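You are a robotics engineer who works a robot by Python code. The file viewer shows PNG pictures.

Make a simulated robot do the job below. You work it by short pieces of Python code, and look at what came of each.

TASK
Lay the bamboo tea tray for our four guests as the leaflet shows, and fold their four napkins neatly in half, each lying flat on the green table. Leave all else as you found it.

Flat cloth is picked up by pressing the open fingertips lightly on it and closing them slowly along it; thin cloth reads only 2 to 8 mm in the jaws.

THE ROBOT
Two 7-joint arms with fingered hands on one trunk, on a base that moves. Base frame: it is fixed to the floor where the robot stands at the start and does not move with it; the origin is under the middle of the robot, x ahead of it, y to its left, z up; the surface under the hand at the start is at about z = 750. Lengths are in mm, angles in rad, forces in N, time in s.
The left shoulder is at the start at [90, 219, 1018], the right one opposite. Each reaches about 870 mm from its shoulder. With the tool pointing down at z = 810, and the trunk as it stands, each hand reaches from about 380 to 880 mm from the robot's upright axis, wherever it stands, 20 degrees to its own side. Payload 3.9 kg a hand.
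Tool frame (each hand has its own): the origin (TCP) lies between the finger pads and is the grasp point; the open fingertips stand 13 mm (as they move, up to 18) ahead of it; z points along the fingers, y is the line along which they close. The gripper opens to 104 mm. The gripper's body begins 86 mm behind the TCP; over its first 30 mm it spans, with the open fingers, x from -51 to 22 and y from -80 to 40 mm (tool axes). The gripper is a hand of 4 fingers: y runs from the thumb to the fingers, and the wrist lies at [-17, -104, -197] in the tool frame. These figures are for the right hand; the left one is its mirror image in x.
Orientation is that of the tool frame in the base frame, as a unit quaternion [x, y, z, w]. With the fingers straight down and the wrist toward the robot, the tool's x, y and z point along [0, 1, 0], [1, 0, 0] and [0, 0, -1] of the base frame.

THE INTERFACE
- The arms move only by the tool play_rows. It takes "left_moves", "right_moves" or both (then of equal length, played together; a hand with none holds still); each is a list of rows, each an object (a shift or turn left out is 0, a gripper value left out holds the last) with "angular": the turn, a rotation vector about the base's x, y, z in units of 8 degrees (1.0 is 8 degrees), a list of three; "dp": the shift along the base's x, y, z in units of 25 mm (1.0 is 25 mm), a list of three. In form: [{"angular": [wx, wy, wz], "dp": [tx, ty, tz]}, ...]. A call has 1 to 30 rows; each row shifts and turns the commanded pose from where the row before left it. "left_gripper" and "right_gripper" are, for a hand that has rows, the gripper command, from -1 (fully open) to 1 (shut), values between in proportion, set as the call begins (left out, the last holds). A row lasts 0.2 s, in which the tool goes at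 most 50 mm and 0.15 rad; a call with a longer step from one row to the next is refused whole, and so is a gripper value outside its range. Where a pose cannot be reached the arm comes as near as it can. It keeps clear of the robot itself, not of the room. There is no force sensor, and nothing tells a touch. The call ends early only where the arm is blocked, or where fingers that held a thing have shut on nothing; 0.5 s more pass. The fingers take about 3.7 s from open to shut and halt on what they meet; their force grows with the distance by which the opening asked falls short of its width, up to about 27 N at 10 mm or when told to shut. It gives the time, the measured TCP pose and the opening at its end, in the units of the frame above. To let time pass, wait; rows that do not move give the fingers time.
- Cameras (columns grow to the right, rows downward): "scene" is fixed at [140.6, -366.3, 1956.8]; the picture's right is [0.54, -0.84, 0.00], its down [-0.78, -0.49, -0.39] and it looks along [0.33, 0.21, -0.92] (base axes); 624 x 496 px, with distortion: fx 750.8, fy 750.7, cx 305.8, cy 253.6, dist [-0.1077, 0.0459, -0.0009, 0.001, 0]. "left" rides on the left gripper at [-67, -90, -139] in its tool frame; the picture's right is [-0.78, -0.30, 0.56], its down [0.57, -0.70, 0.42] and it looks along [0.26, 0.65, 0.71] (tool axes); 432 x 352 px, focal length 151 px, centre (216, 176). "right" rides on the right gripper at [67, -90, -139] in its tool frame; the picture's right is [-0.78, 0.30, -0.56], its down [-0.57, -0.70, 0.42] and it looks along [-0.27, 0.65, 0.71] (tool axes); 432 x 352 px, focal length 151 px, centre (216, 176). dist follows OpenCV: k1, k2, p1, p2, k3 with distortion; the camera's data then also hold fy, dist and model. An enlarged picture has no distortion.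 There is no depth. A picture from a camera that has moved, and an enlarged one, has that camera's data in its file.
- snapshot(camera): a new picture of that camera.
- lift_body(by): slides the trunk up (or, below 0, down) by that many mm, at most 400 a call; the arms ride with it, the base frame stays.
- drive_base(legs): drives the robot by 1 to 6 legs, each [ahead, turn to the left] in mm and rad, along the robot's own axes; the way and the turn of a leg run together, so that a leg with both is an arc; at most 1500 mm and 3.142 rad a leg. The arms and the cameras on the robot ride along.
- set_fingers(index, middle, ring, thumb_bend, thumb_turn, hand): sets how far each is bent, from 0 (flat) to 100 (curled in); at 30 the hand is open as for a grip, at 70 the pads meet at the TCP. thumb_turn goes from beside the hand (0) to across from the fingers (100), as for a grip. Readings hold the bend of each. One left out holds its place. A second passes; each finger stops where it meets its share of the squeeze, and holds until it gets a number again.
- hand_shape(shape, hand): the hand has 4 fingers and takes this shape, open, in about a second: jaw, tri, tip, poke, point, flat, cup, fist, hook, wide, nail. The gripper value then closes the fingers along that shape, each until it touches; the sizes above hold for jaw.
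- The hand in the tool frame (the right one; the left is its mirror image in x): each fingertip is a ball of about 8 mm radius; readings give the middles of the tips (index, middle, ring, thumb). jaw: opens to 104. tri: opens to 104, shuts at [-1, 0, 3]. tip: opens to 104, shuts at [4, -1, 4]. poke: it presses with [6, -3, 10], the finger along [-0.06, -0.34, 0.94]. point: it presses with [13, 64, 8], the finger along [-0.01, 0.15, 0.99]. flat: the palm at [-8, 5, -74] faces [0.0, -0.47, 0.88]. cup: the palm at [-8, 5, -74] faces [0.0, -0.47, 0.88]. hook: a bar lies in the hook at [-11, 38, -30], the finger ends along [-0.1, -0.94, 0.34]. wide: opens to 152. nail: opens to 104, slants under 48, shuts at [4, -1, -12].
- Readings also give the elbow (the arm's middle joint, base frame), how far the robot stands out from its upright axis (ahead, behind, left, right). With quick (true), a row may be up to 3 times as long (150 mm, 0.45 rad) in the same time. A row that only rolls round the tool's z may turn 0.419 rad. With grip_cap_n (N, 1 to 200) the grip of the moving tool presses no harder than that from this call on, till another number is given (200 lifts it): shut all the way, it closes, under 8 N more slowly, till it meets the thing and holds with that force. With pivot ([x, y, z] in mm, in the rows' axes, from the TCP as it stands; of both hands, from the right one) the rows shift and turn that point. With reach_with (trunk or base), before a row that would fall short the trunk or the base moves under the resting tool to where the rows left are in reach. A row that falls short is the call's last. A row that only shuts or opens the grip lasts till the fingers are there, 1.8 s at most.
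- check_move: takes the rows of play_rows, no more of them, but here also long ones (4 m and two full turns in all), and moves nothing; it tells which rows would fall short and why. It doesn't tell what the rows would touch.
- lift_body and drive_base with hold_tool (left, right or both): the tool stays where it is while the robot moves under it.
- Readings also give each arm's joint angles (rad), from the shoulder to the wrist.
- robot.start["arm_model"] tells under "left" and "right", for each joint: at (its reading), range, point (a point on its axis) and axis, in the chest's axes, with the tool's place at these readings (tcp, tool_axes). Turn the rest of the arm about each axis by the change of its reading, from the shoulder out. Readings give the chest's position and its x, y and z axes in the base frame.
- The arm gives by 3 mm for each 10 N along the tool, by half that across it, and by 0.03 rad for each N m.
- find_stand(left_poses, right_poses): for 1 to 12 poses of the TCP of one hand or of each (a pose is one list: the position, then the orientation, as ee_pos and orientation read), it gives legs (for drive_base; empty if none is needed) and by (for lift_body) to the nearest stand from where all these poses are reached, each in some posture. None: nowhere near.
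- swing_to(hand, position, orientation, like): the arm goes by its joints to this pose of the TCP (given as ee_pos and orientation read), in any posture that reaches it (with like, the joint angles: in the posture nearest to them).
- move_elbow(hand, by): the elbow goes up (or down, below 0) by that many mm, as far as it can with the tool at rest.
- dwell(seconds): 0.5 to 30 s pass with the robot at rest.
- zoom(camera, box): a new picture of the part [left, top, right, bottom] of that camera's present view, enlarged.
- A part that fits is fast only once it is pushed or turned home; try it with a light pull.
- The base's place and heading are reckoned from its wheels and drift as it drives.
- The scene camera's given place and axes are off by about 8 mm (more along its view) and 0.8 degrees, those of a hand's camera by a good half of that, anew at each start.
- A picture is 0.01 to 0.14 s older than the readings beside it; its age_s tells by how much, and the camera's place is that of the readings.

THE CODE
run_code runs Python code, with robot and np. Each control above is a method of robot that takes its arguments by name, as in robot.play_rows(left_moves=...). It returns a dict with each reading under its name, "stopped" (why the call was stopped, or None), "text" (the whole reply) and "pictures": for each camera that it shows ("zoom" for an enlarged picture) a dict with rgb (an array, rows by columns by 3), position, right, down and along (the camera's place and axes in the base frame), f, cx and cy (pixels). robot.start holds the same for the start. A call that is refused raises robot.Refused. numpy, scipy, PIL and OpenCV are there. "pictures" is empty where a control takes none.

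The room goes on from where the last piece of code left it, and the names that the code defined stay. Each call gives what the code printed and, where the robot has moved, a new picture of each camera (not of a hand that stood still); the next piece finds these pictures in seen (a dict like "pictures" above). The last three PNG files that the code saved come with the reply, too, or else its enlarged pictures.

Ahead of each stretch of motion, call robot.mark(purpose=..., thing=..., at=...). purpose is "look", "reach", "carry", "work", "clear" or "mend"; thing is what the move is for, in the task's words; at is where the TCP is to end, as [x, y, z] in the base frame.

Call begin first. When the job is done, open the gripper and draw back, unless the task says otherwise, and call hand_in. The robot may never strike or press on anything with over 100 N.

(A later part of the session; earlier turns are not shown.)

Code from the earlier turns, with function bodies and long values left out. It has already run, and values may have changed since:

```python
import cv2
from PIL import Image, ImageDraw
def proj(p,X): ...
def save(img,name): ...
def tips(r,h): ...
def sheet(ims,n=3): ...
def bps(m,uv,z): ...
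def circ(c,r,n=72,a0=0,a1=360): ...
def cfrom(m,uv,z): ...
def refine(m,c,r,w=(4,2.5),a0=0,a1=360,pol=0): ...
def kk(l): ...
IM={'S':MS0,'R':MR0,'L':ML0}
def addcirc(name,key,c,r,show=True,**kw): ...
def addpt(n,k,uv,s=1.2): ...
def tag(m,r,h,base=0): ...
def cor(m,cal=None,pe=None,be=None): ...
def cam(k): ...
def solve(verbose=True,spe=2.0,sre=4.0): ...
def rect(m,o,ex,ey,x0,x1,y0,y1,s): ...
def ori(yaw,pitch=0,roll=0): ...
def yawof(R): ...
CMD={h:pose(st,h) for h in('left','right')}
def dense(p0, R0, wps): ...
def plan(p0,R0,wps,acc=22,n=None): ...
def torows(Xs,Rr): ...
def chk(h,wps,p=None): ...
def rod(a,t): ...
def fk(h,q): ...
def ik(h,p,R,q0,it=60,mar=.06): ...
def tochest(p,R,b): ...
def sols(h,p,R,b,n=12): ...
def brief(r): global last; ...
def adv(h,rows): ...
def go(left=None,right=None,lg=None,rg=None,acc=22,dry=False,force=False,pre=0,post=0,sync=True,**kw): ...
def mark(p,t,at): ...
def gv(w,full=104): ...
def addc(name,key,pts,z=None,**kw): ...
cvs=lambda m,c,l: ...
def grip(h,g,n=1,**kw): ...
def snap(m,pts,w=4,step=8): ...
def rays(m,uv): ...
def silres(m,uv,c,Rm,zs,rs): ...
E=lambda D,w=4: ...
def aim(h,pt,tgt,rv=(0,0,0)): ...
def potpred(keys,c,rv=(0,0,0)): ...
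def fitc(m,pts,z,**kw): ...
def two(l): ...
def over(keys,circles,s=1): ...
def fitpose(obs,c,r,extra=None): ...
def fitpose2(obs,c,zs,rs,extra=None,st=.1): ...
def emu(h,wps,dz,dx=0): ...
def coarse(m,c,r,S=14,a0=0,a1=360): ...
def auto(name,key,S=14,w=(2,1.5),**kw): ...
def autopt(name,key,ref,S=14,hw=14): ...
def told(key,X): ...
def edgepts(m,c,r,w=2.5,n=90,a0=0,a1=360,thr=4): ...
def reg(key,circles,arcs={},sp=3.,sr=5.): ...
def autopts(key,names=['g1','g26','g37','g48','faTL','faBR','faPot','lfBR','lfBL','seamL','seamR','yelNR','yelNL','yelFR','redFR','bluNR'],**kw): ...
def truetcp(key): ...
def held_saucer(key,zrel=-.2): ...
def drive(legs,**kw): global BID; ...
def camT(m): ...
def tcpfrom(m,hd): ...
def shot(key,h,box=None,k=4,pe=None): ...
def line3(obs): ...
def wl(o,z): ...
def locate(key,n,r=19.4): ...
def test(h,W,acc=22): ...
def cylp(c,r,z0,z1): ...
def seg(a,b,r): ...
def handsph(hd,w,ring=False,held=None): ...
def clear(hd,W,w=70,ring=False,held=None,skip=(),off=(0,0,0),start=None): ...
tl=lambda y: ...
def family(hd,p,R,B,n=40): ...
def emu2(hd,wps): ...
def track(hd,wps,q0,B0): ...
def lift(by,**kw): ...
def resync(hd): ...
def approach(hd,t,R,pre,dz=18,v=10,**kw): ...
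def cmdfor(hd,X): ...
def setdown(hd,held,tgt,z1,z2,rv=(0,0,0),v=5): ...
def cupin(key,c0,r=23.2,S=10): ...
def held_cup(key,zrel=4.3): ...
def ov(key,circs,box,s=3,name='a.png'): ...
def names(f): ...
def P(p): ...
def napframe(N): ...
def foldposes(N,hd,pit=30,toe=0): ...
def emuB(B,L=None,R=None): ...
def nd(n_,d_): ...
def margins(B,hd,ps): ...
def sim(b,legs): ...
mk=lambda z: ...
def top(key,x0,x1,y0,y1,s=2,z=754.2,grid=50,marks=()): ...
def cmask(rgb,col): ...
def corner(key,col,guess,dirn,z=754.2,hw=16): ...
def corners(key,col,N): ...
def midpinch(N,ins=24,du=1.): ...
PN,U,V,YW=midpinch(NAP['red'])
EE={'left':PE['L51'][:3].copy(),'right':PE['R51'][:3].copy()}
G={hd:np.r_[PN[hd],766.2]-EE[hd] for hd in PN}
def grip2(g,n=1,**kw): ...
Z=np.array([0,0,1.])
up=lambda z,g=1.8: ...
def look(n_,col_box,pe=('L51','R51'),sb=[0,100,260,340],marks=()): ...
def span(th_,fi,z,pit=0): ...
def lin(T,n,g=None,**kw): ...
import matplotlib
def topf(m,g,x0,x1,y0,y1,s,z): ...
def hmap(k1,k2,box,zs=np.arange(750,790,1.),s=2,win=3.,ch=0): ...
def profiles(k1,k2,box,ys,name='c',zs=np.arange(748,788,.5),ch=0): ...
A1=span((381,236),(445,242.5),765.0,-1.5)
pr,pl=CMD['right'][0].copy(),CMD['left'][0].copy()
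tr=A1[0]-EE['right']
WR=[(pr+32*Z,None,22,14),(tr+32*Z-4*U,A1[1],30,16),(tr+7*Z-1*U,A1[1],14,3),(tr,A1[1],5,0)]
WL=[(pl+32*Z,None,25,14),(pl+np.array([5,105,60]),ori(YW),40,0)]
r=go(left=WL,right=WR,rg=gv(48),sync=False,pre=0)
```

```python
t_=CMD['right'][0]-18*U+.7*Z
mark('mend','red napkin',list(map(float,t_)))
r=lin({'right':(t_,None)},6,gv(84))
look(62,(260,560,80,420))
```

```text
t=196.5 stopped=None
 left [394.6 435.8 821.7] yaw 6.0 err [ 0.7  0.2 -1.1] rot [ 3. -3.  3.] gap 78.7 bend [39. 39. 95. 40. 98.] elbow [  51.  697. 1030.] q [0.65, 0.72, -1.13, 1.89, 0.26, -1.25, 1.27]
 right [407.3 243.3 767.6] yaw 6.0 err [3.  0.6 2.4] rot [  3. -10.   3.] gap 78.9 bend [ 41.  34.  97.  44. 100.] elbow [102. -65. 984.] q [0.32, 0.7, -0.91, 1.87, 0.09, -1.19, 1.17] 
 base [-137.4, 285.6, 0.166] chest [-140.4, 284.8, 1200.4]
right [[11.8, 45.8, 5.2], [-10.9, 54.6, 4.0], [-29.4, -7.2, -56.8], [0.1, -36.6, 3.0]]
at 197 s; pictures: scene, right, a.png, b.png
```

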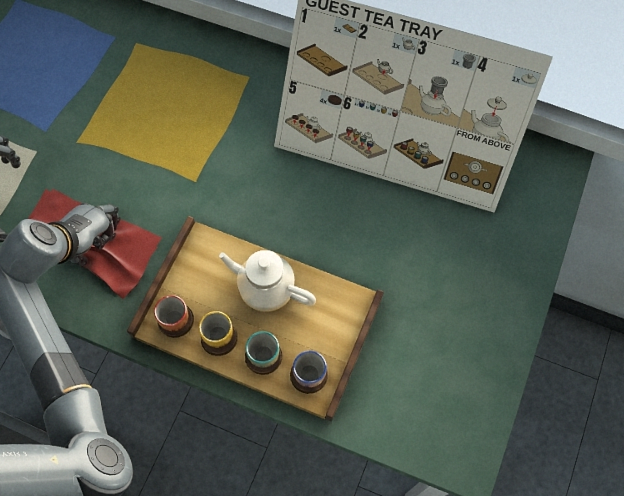

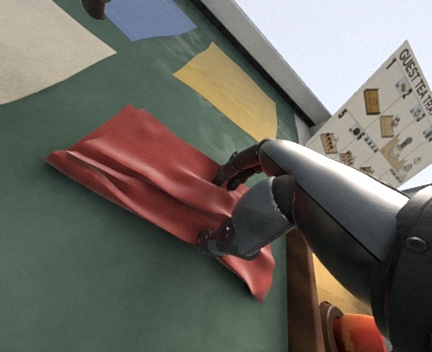

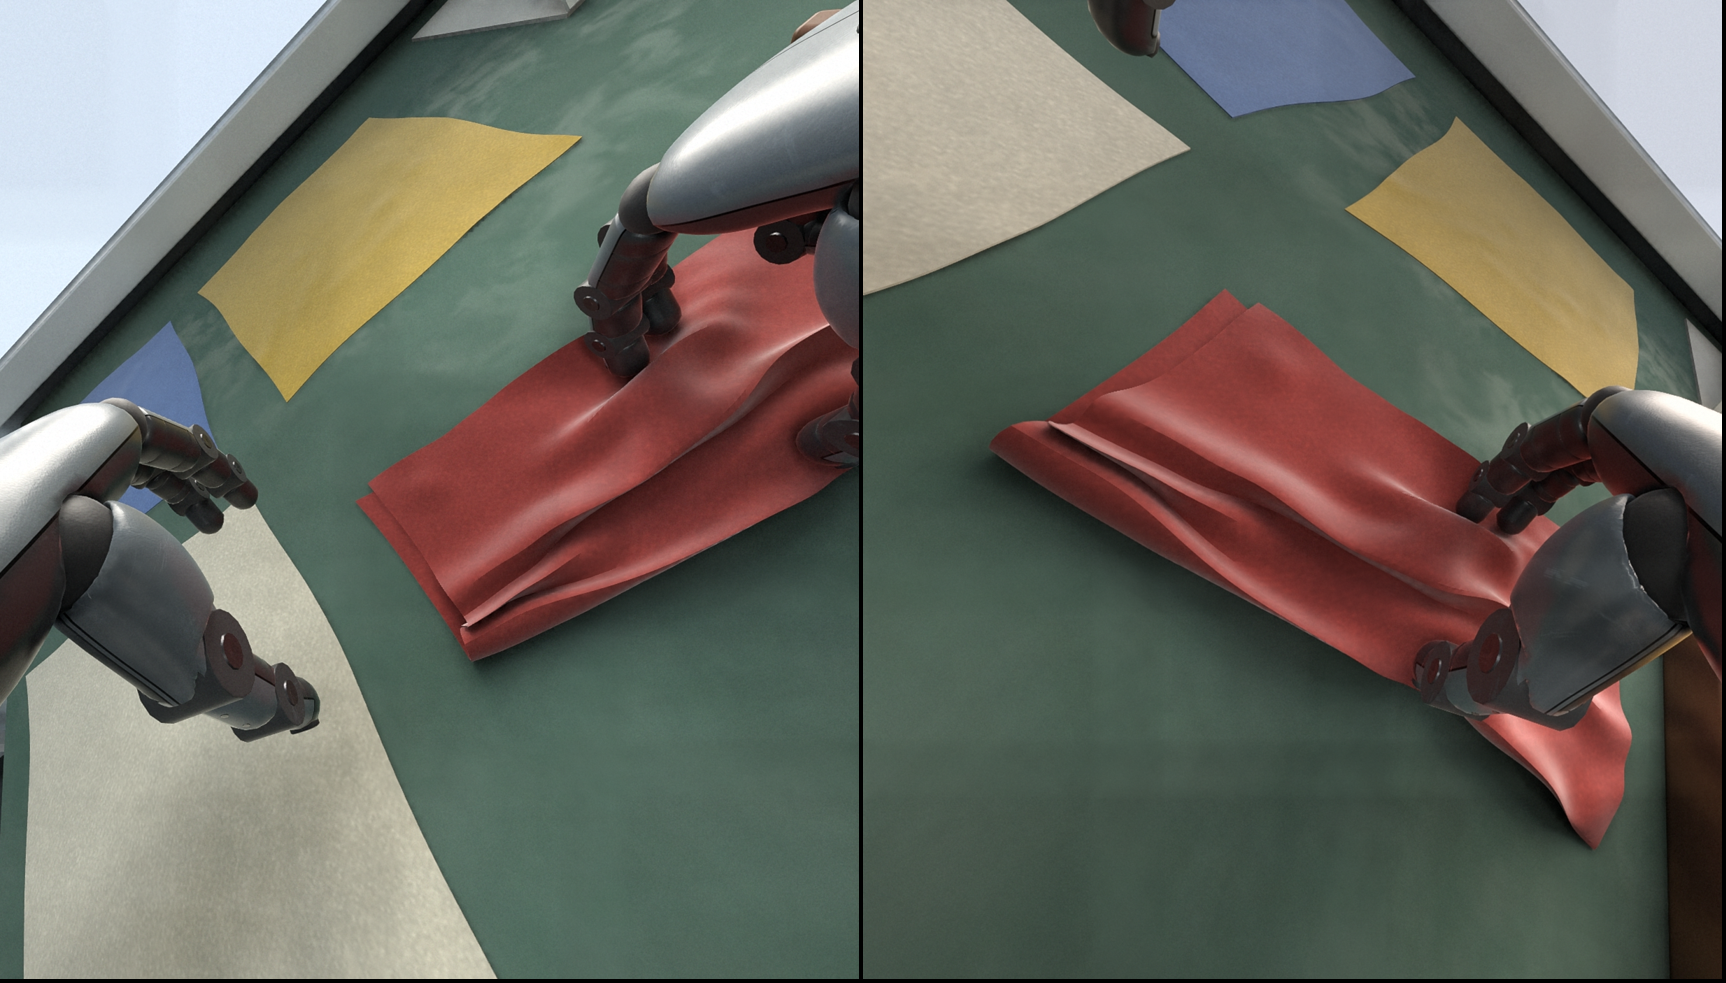

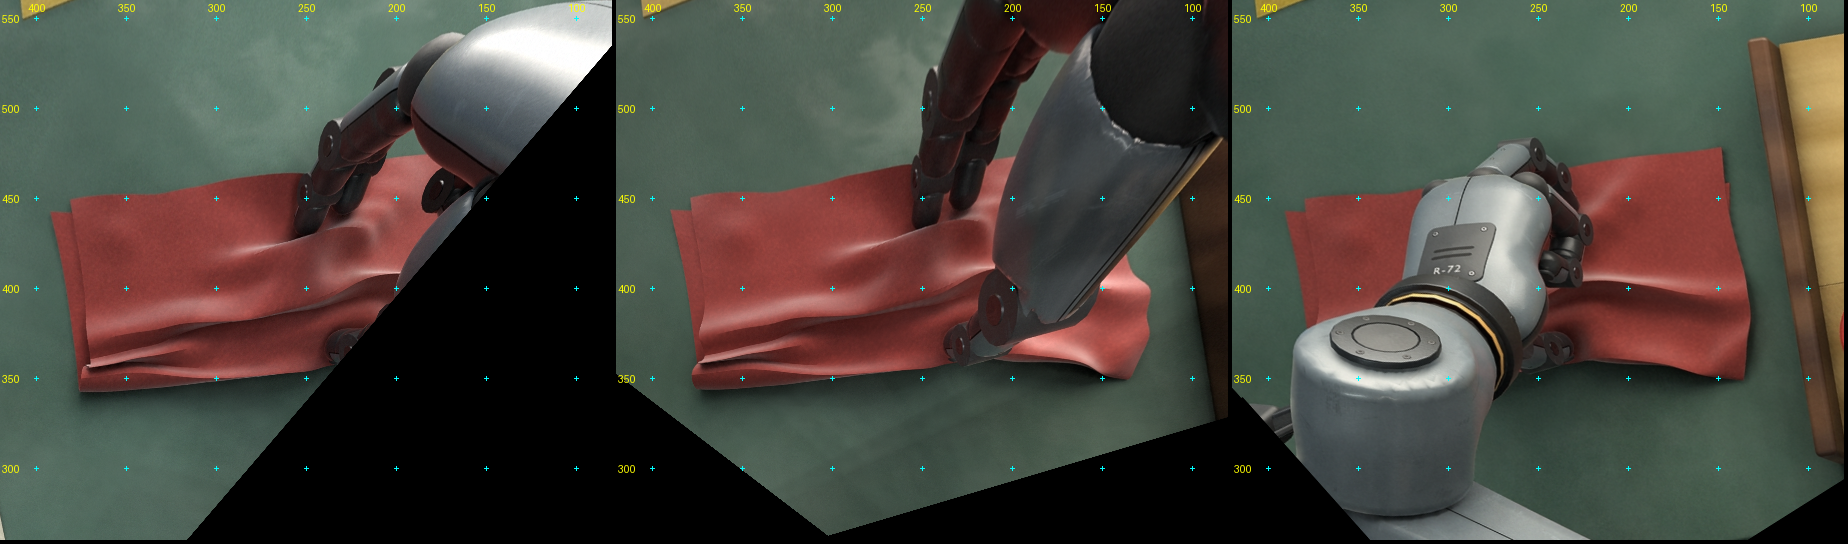

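```python
pr=CMD['right'][0].copy()
tr=np.array([452,172,812.])-EE['right'];tl_=np.array([432,358,812.])-EE['left']
mark('mend','red napkin',list(map(float,tr)))
r=go(left=[(tl_,ori(YW-3),25,0)],right=[(pr+26*Z,None,18,14),(tr,ori(YW+3),30,0)],lg=gv(40),rg=gv(40),post=1)
for hd in G: print(hd,r[hd+'_fingertips'])
look(63,(260,560,80,420))
```

```text
7 rows
t=198.8 stopped=stopped in row 5 (right hand): the held thing left the tool; the commanded pose is now the measured one
 left [428.2 382.6 813.3] yaw 3.9 err [-13.2  23.    3. ] rot [ 4.  2. 19.] gap 39.6 bend [ 55.  55.  95.  54. 100.] elbow [  88.  649. 1023.] q [0.74, 0.53, -1.17, 1.7, 0.28, -1.23, 1.24]
 right [437.3 204.7 802.4] yaw 7.4 err [-23.9  27.4  -9.1] rot [  0.  16. -25.] gap 38.7 bend [ 55.  55.  95.  56. 100.] elbow [ 111.  -90. 1010.] q [0.35, 0.82, -0.82, 1.92, 0.25, -1.17, 1.07] 
 base [-137.4, 285.6, 0.166] chest [-140.5, 285.3, 1200.8]
time_s: 198.8
left_ee_pos: [428.2, 382.6, 813.3]
left_orientation: [0.683, 0.731, 0.001, -0.002]
left_finger_gap: 39.6
left_shape: tri
left_bend: [55.0, 55.0, 95.0, 54.0, 100.0]
left_fingertips: [[-8.6, 27.4, 4.1], [10.6, 26.9, 4.3], [29.8, -7.5, -53.6], [0.0, -28.2, 2.3]]
left_joint angles: [0.742, 0.534, -1.169, 1.695, 0.276, -1.234, 1.243]
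left_elbow: [88.0, 649.1, 1023.2]
right_ee_pos: [437.3, 204.7, 802.4]
right_orientation: [0.66, 0.751, -0.005, -0.006]
right_finger_gap: 38.7
right_shape: tri
right_bend: [55.0, 55.0, 95.0, 56.0, 100.0]
right_fingertips: [[8.5, 28.0, 4.3], [-11.3, 28.2, 4.0], [-30.0, -7.0, -53.6], [0.0, -26.9, 3.5]]
right_joint angles: [0.346, 0.817, -0.82, 1.918, 0.253, -1.166, 1.075]
right_elbow: [110.7, -90.0, 1010.1]
left joints allow a turn about the tool's z of: [2.443, -0.524]
right joints allow a turn about the tool's z of: [0.524, -3.84]
trunk travel left (down, up): [-654.0, 286.0]
robot x, y, heading: [-137.4, 285.6, 0.166]
stands out: [640.0, 240.0, 390.0, 490.0]
chest position: [-140.5, 285.3, 1200.8]
chest axes: [[0.9857, 0.1685, 0.0001], [-0.1685, 0.9857, -0.0005], [-0.0002, 0.0005, 1.0]]
stopped in row 5 (right hand): the held thing left the tool; the commanded pose is now the measured one
Traceback (most recent call last):
  File "code125", line 5, in <module>
    r=go(left=[(tl_,ori(YW-3),25,0)],right=[(pr+26*Z,None,18,14),(tr,ori(YW+3),30,0)],lg=gv(40),rg=gv(40),post=1)
  File "code15", line 36, in go
    raise RuntimeError('stopped')
RuntimeError: stopped
at 199 s; pictures: scene, right, left
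```

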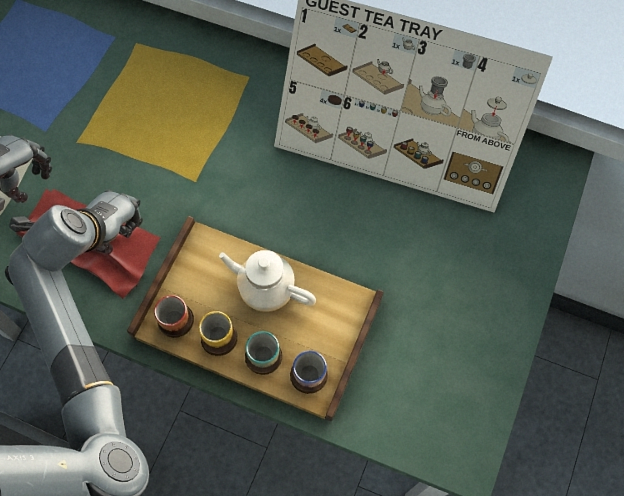

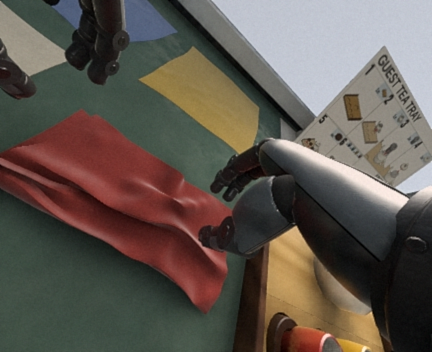

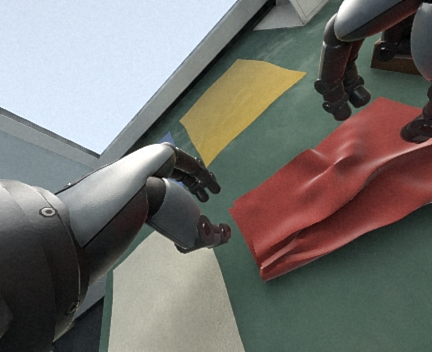

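```python
resync('left');resync('right')
look(63,(300,520,100,420))
save(sheet([top(k_+'63',320,500,110,410,3) for k_ in 'LRS'],2),'b')
```

```text
at 199 s; pictures: a.png, b.png
```

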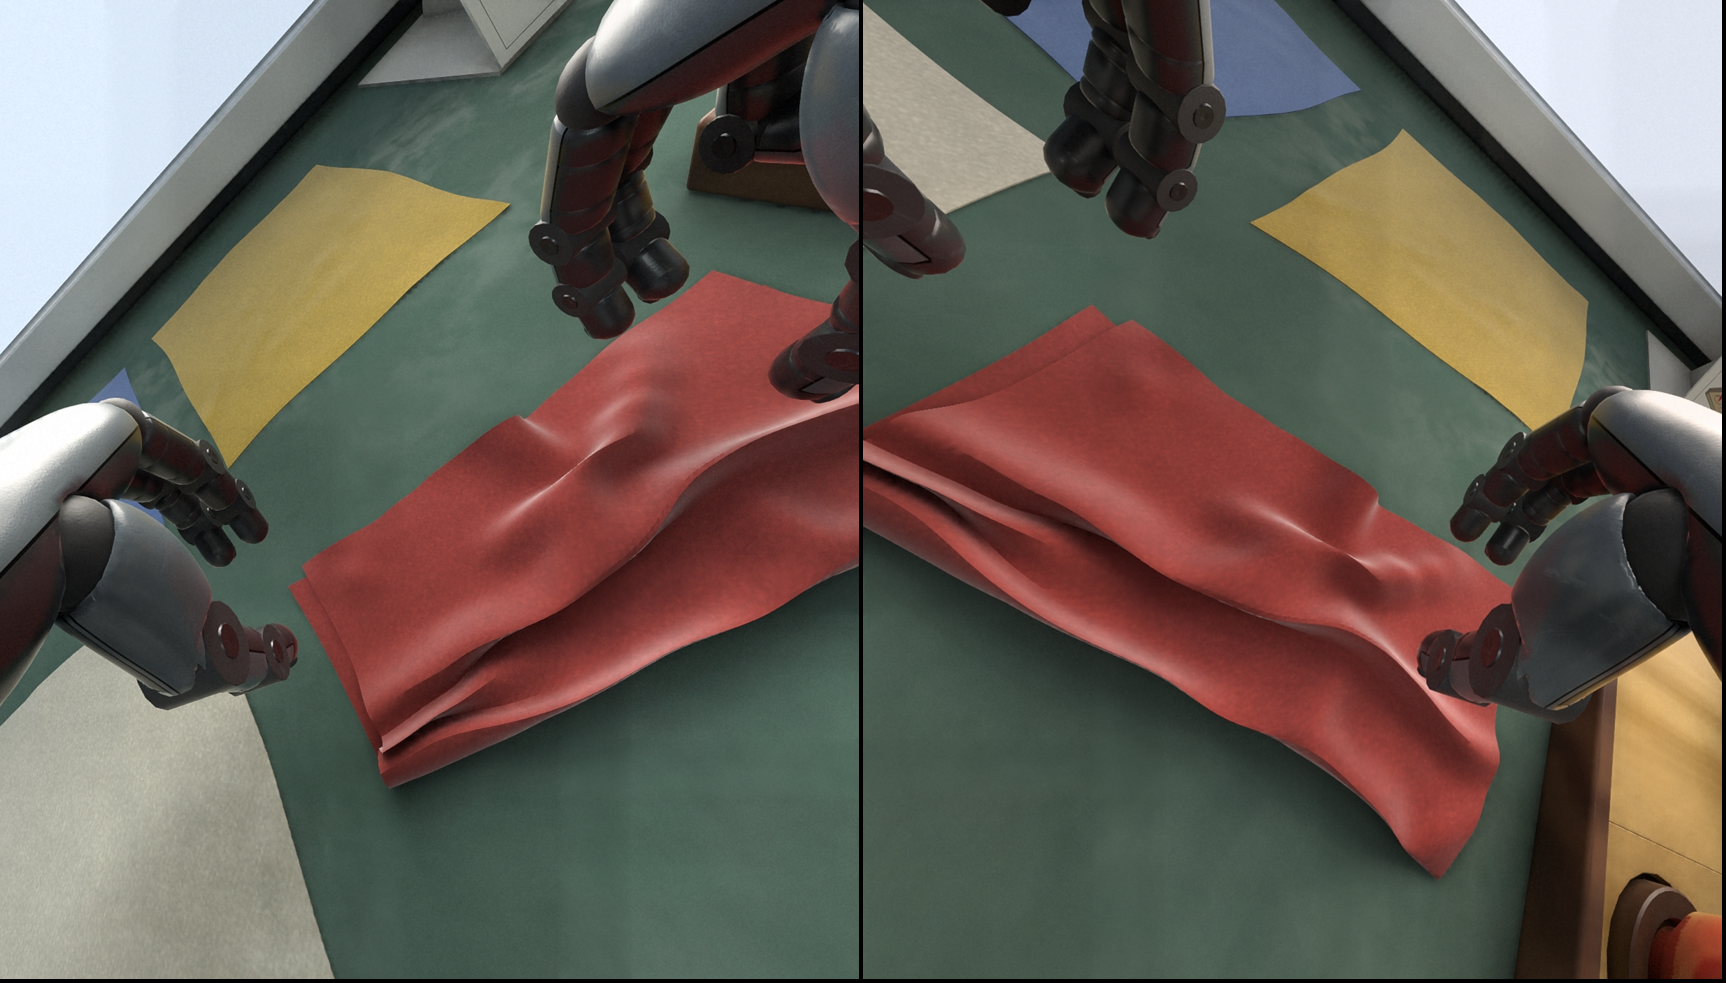

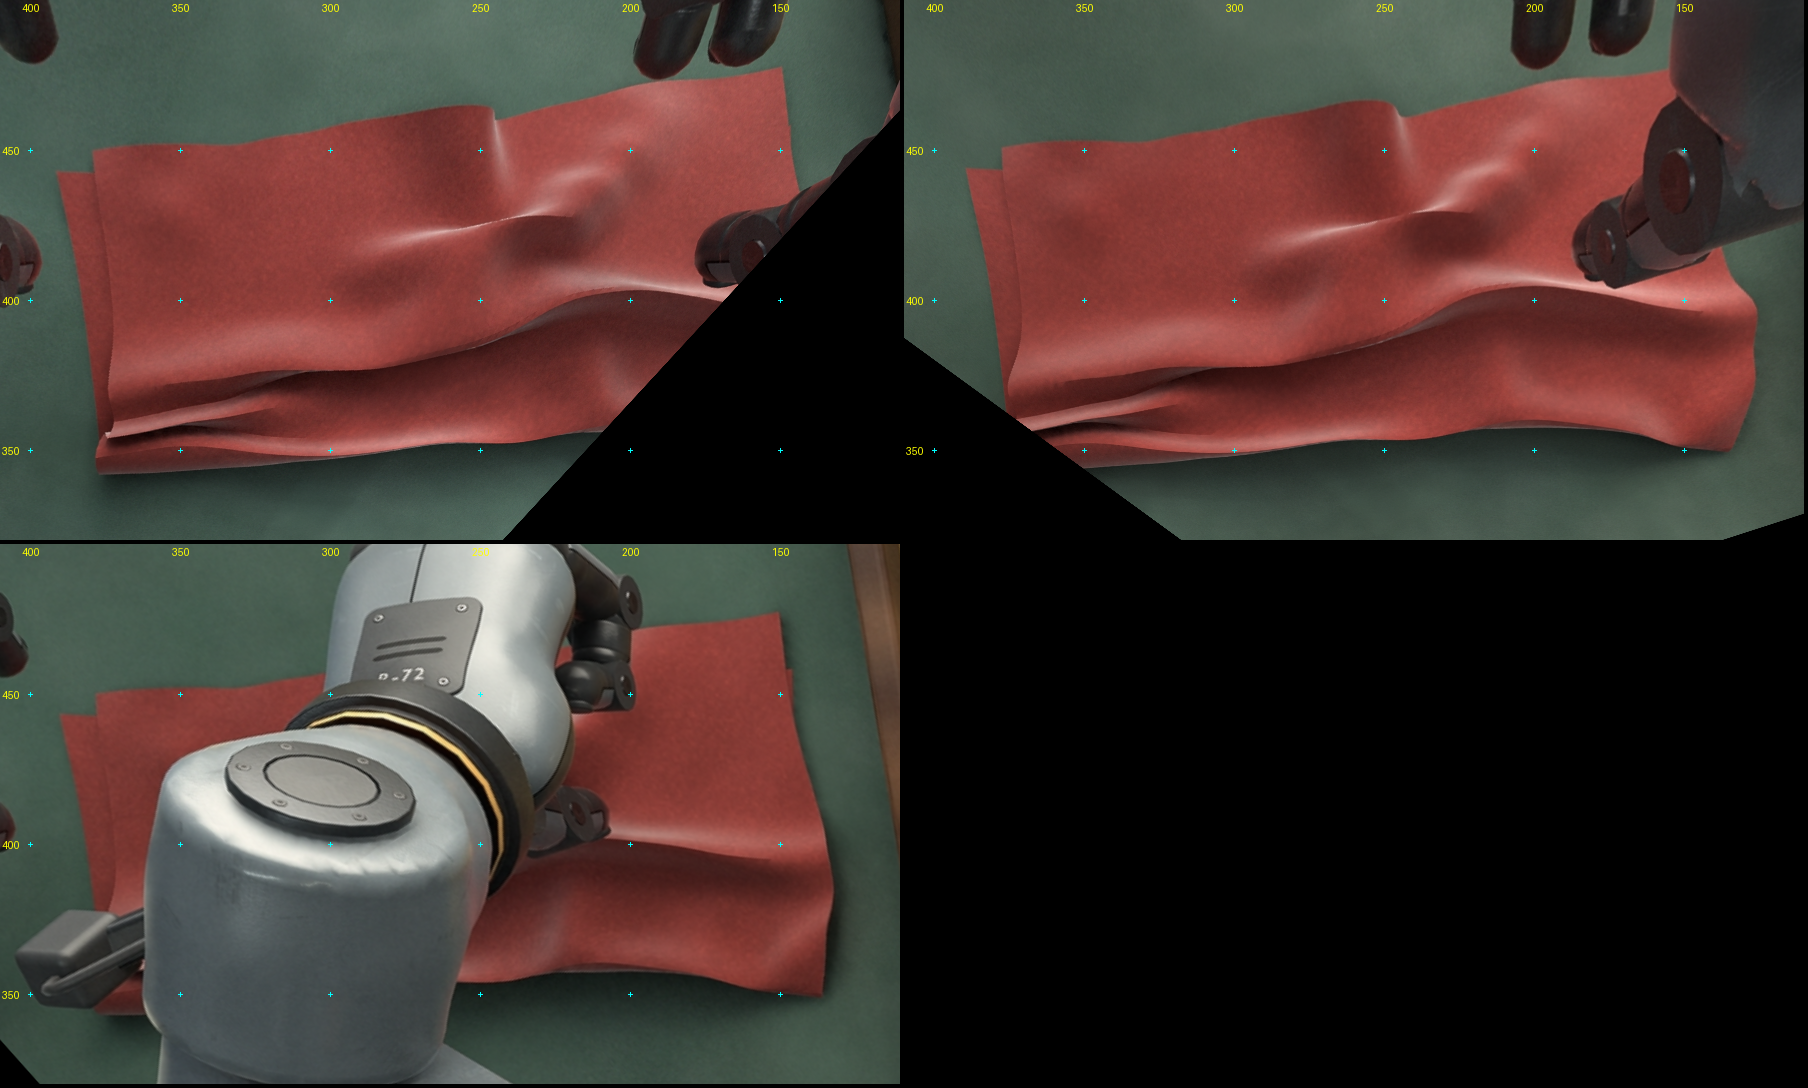

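```python
A={'right':span((426,167),(487,177.5),765.3,-.8),'left':span((404,351),(466,353),764.6,-.8)}
Wa={hd:[(A[hd][0]-EE[hd]+24*Z,A[hd][1],35,14),(A[hd][0]-EE[hd]+6*Z,A[hd][1],14,3),(A[hd][0]-EE[hd],A[hd][1],4,0)] for hd in A}
mark('mend','red napkin',list(map(float,Wa['right'][-1][0])))
r=go(left=Wa['left'],right=Wa['right'],lg=gv(46),rg=gv(46))
for hd in G: print(hd,r[hd+'_fingertips'])
```

```text
5 rows
t=200.2 stopped=None
 left [444.1 352.6 763.8] yaw 1.9 err [-0.3 -1.   0.9] rot [-1. -4.  2.] gap 45.4 bend [ 52.  52.  95.  52. 100.] elbow [  98.  611. 1010.] q [0.75, 0.39, -1.22, 1.46, 0.24, -1.1, 1.24]
 right [466.4 177.1 767.2] yaw 9.6 err [ 0.7 -0.5  2.4] rot [ 3. -1. -3.] gap 44.7 bend [ 53.  52.  95.  53. 100.] elbow [ 113.  -89. 1010.] q [0.35, 0.81, -0.82, 1.76, 0.29, -0.99, 0.98] 
 base [-137.4, 285.6, 0.166] chest [-141.1, 284.9, 1201.0]
right [[10.4, 29.7, 3.5], [-10.7, 30.2, 3.0], [-30.0, -7.0, -53.6], [0.1, -31.1, 3.2]]
left [[-10.1, 31.0, 4.7], [10.6, 30.8, 3.9], [29.8, -7.5, -53.6], [0.3, -32.6, 2.6]]
at 200 s; pictures: scene, right, left
```

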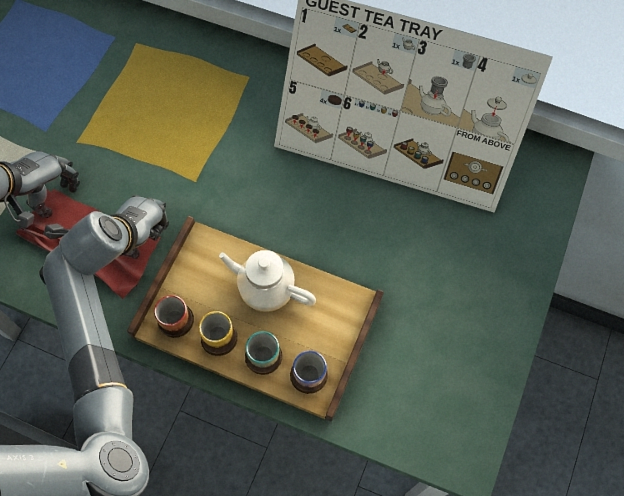

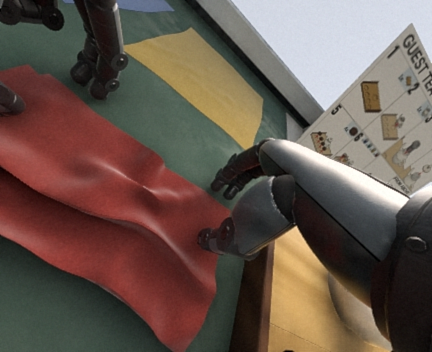

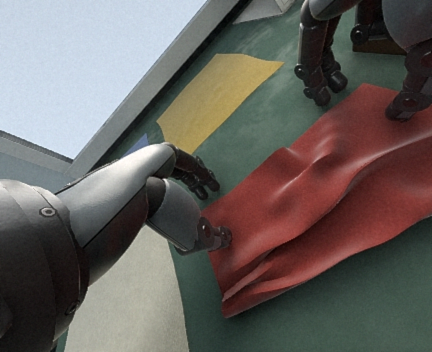

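```python
r=lin({'left':(CMD['left'][0]+11*U-.4*Z,None),'right':(CMD['right'][0]+9*U+.5*Z,None)},8,1,grip_cap_n=6)
look(64,(300,560,100,420))
```

```text
t=202.3 stopped=None
 left [454.  353.5 765.3] yaw 1.8 err [-1.4 -1.2  2.8] rot [-3.  0. -1.] gap 0.0 bend [ 70.  71.  95.  69. 100.] elbow [ 104.  606. 1013.] q [0.77, 0.38, -1.22, 1.42, 0.27, -1.09, 1.22]
 right [473.7 178.4 768.3] yaw 9.8 err [-1.  -0.1  3. ] rot [ 3. -4.  1.] gap 0.0 bend [ 70.  71.  95.  70. 100.] elbow [ 118.  -85. 1011.] q [0.37, 0.81, -0.82, 1.73, 0.31, -0.99, 0.97] 
 base [-137.5, 285.6, 0.166] chest [-142.3, 284.7, 1200.9]
left [[-7.0, 7.0, 4.2], [10.6, 1.1, 5.3], [29.8, -7.5, -53.6], [0.1, -15.2, 3.9]]
right [[6.5, 4.0, 4.0], [-10.5, 4.3, 4.9], [-30.0, -7.0, -53.6], [-1.1, -10.2, 4.0]]
at 204 s; pictures: scene, right, left, a.png, b.png
```

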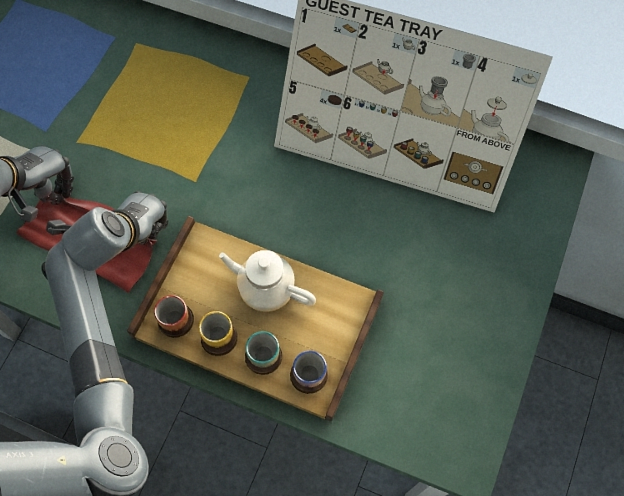

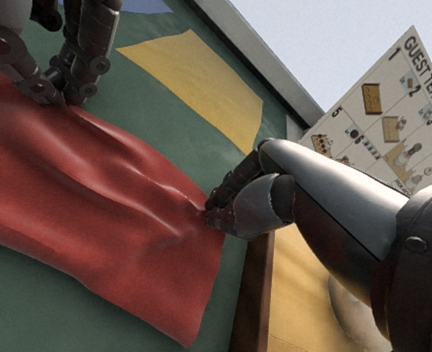

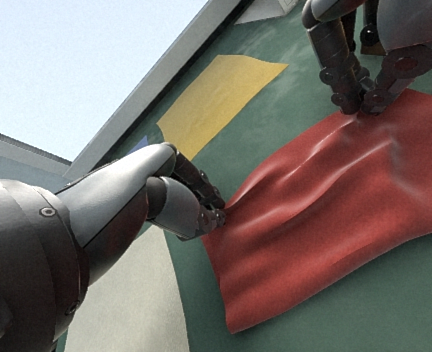

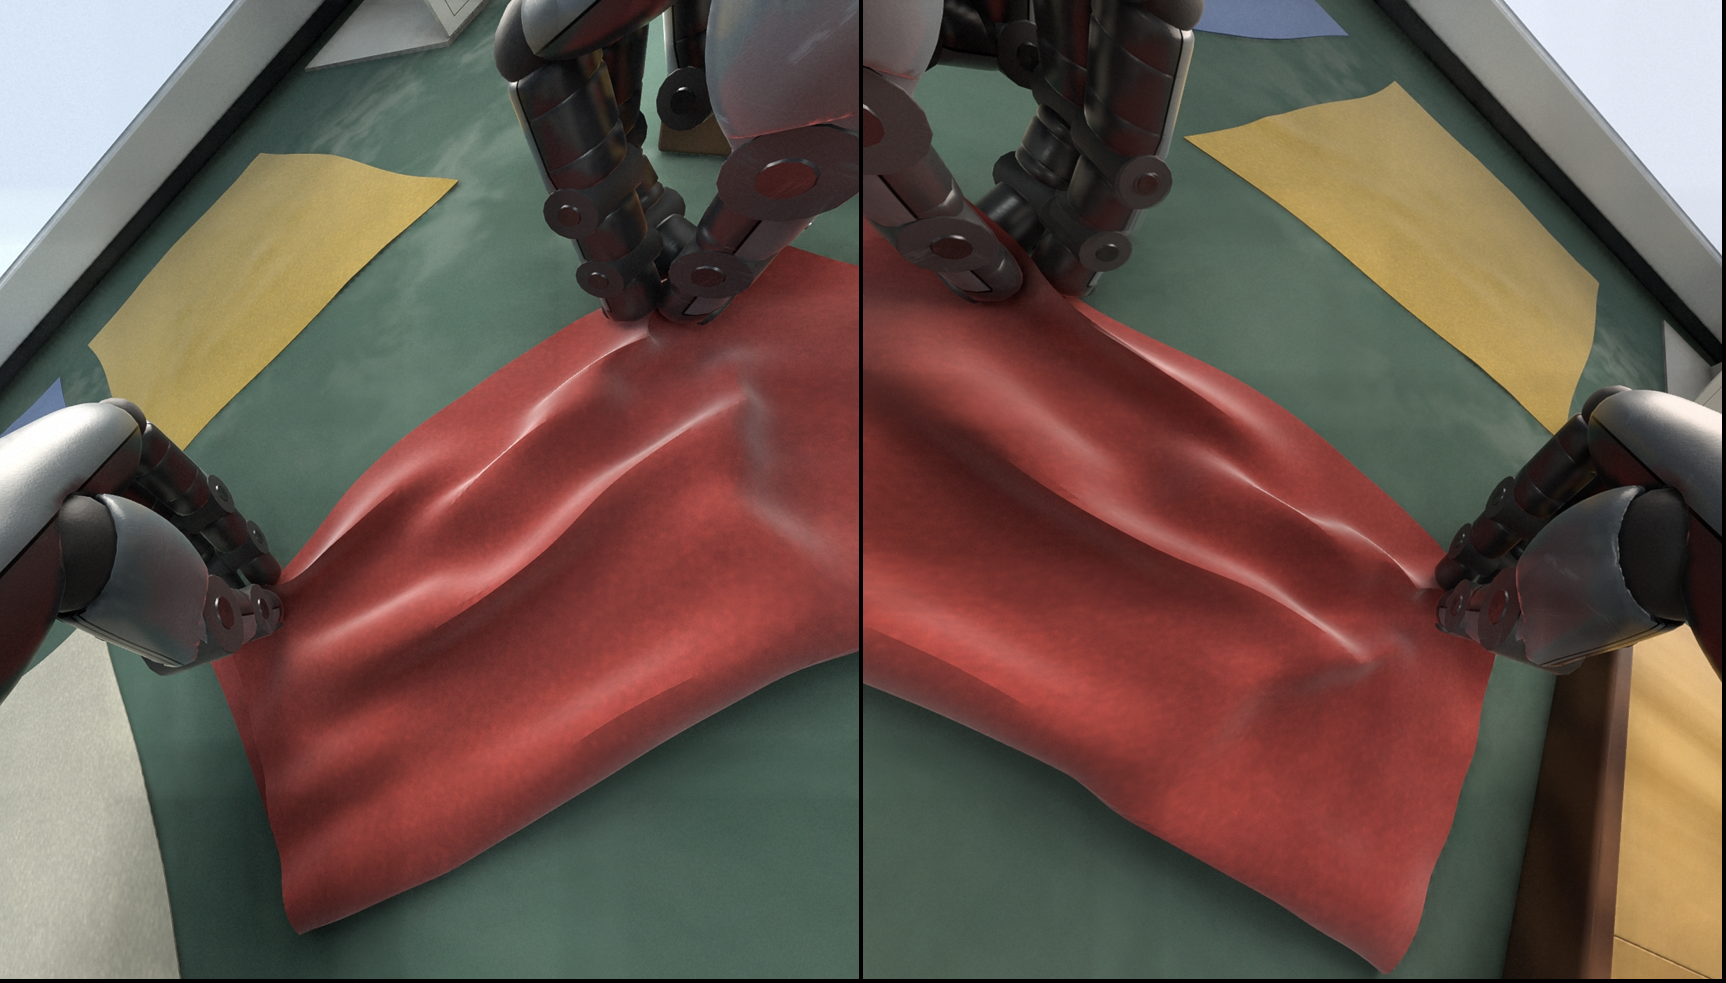

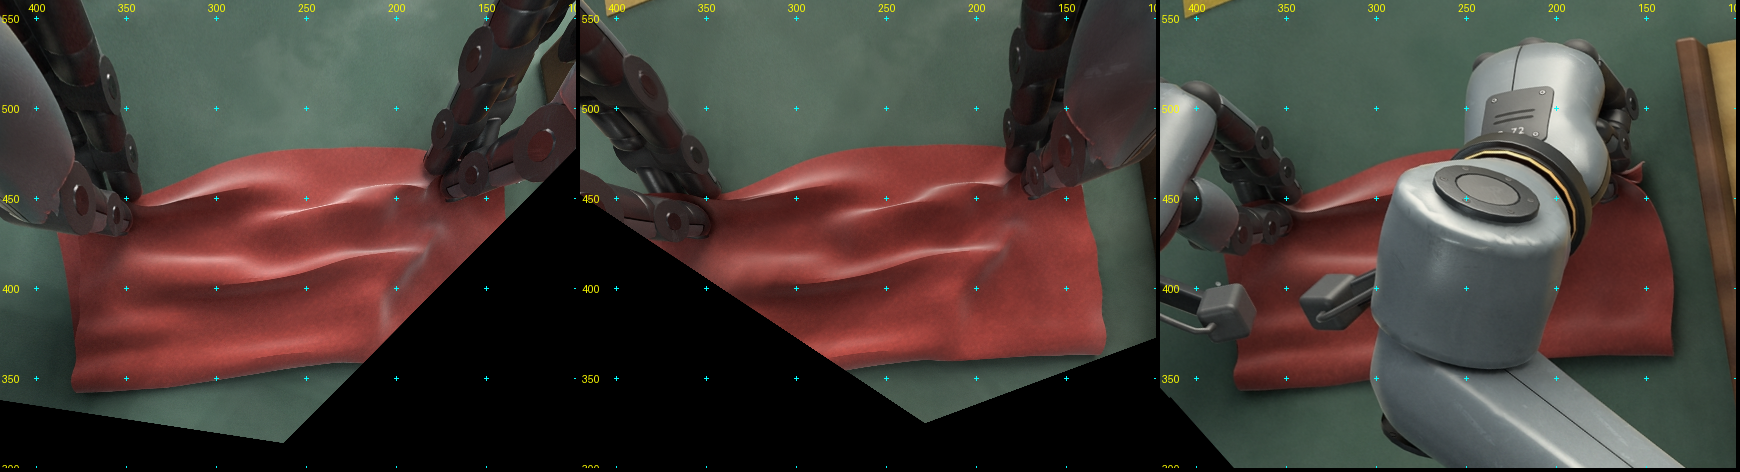

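```python
S0={hd:CMD[hd][0].copy() for hd in G}
mark('mend','red napkin',list(map(float,S0['right']+55*Z)))
Wd={'left':[(S0['left']+55*Z+5*V,ori(YW-2),15,0)],'right':[(S0['right']+55*Z-2*V,ori(YW+2),15,0)]}
r=go(left=Wd['left'],right=Wd['right'],acc=10)
for hd in G: print(hd,r[hd+'_fingertips'])
look(65,(300,560,100,420));save(IM['S65'],'c')
```

```text
5 rows
t=205.8 stopped=None
 left [455.  358.2 817.2] yaw 3.6 err [ 0.1 -1.4 -0.3] rot [ 1.  4. -3.] gap 0.0 bend [ 71.  71. 100.  68. 100.] elbow [ 109.  621. 1027.] q [0.81, 0.43, -1.17, 1.56, 0.3, -1.22, 1.22]
 right [475.  175.9 820.1] yaw 8.1 err [ 0.1 -0.6 -0.2] rot [-3.  3.  5.] gap 0.0 bend [ 70.  71. 100.  70. 100.] elbow [ 123.  -98. 1027.] q [0.39, 0.87, -0.77, 1.86, 0.36, -1.11, 0.99] 
 base [-137.4, 285.6, 0.166] chest [-140.1, 284.7, 1201.4]
right [[6.3, 2.8, 3.9], [-11.0, 4.0, 3.8], [-29.6, -5.5, -63.5], [-1.1, -7.3, 3.1]]
left [[-7.0, 3.9, 3.8], [10.6, 1.5, 3.8], [29.7, -5.2, -64.2], [0.2, -11.5, 3.1]]
at 206 s; pictures: scene, right, left, a.png, b.png, c.png
```

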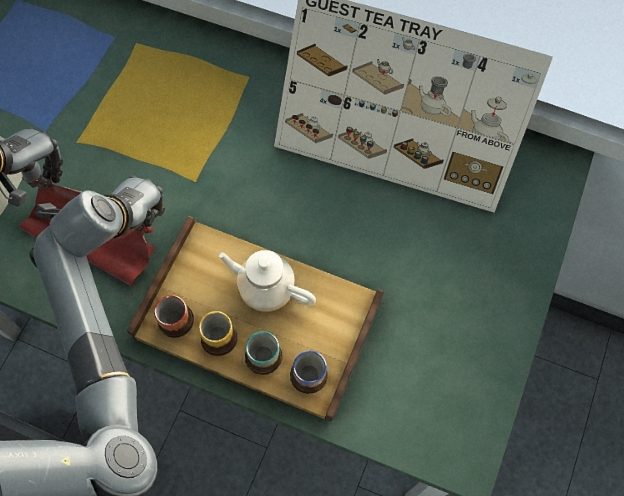

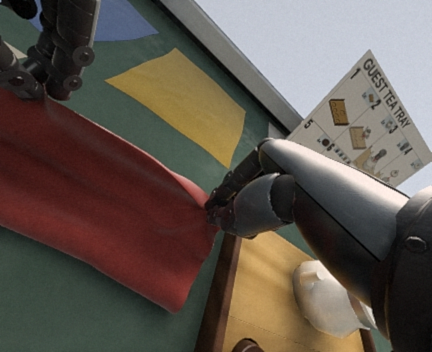

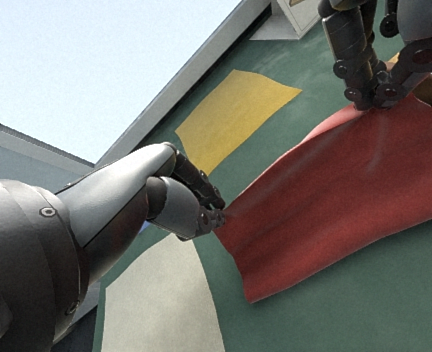

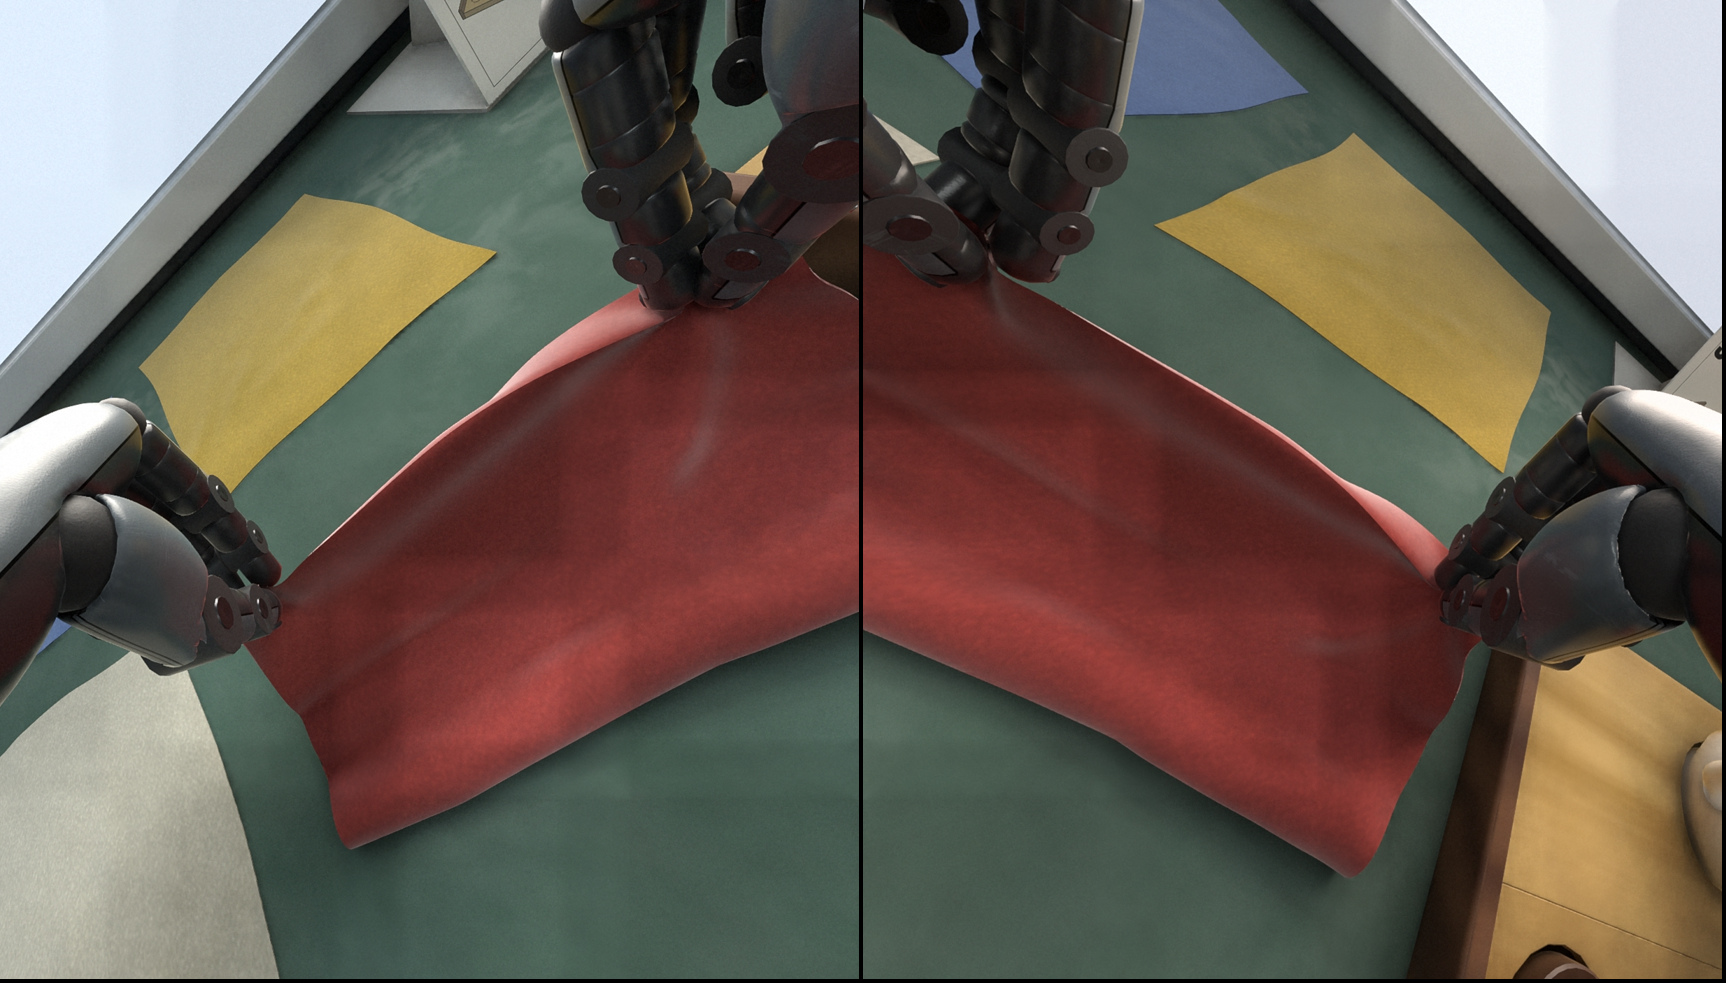

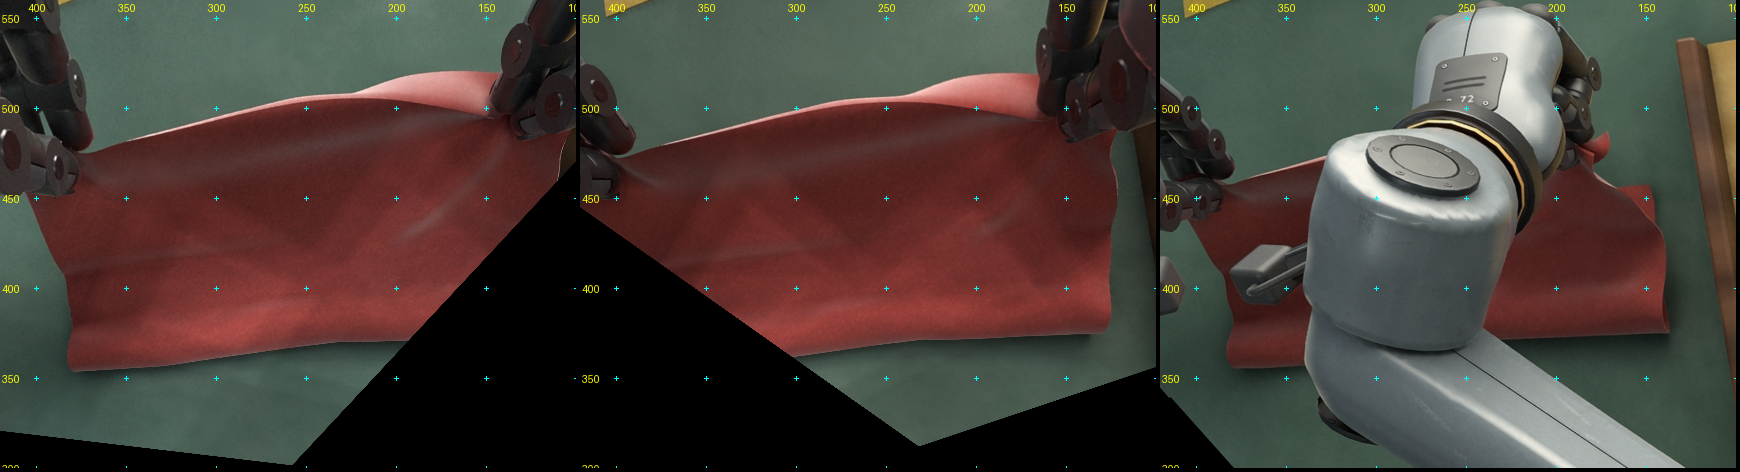

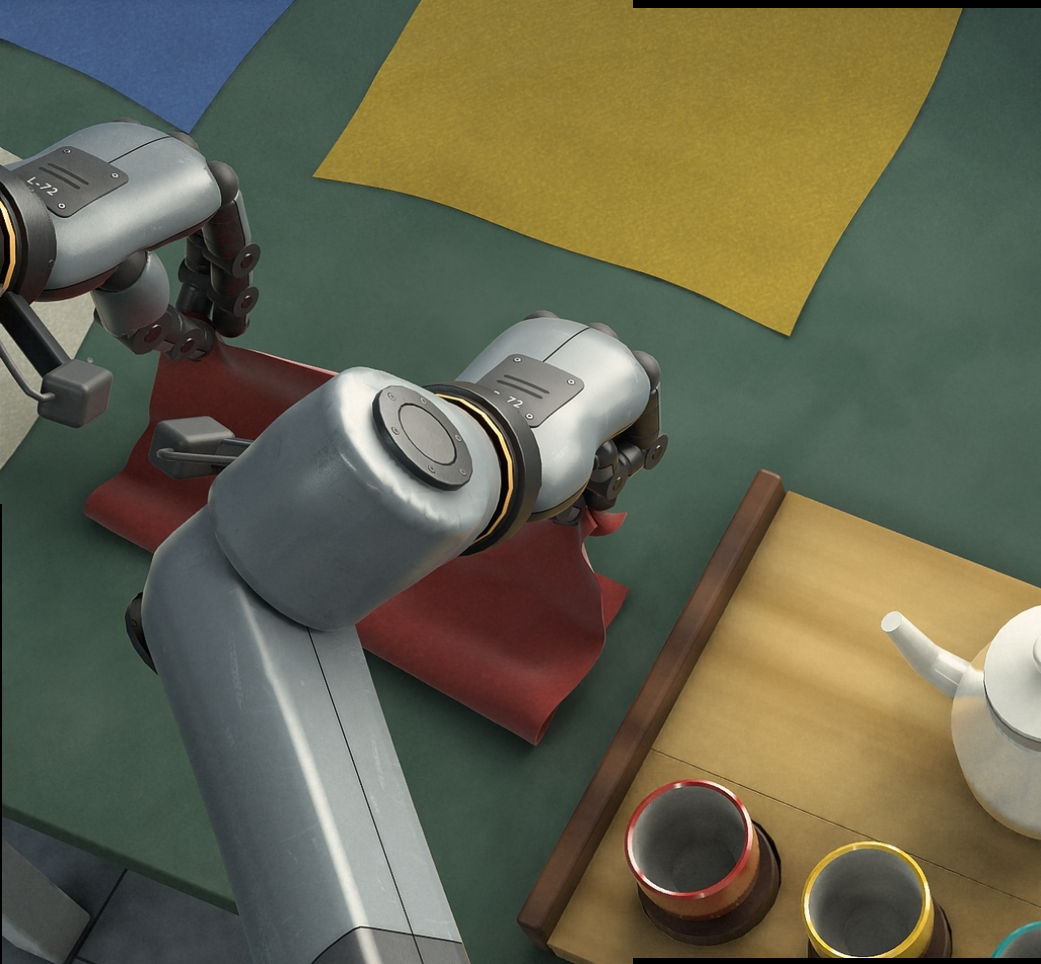

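```python
def u_of(y): return np.array([np.cos(np.radians(y)),np.sin(np.radians(y)),0])
U=u_of(4.5);V=np.cross(Z,U)
# true TCP positions that put the thumbs over the lower layer's edge
XE={'left':np.array([445+10.5,364.0,0]),'right':np.array([457+8,168.5,0])}
YH={'left':4.,'right':6.}
Wd={hd:[(XE[hd]-70*U+875*Z-EE[hd],ori(YH[hd]),22,30),(XE[hd]-135*U+834*Z-EE[hd],ori(YH[hd]),20,0)] for hd in G}
mark('mend','red napkin',list(map(float,Wd['right'][-1][0])))
r=go(left=Wd['left'],right=Wd['right'],acc=10)
for hd in G: print(hd,r[hd+'_fingertips'])
look(66,(280,520,100,420));save(IM['S66'],'c')
```

```text
10 rows
t=208.3 stopped=None
 left [329.5 353.7 832.1] yaw 4.1 err [-0.9 -1.3 -0.2] rot [ 0. -0.  2.] gap 0.0 bend [ 71.  71. 100.  68. 100.] elbow [  54.  666. 1007.] q [0.62, 0.59, -1.24, 2.03, 0.14, -1.45, 1.37]
 right [339.1 162.2 834.3] yaw 6.2 err [-0.5 -1.   0.8] rot [-0.  3.  3.] gap 0.0 bend [ 71.  71. 100.  70. 100.] elbow [  40. -152. 1038.] q [0.05, 1.03, -0.74, 2.31, 0.14, -1.23, 1.19] 
 base [-137.4, 285.6, 0.166] chest [-140.3, 284.6, 1201.4]
right [[6.3, 2.8, 3.9], [-11.0, 4.0, 3.8], [-29.6, -5.5, -63.5], [-0.2, -7.6, 2.7]]
left [[-7.0, 3.9, 3.8], [10.6, 1.5, 3.8], [29.7, -5.2, -64.2], [0.2, -11.5, 3.1]]
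at 208 s; pictures: scene, right, left, a.png, b.png, c.png
```

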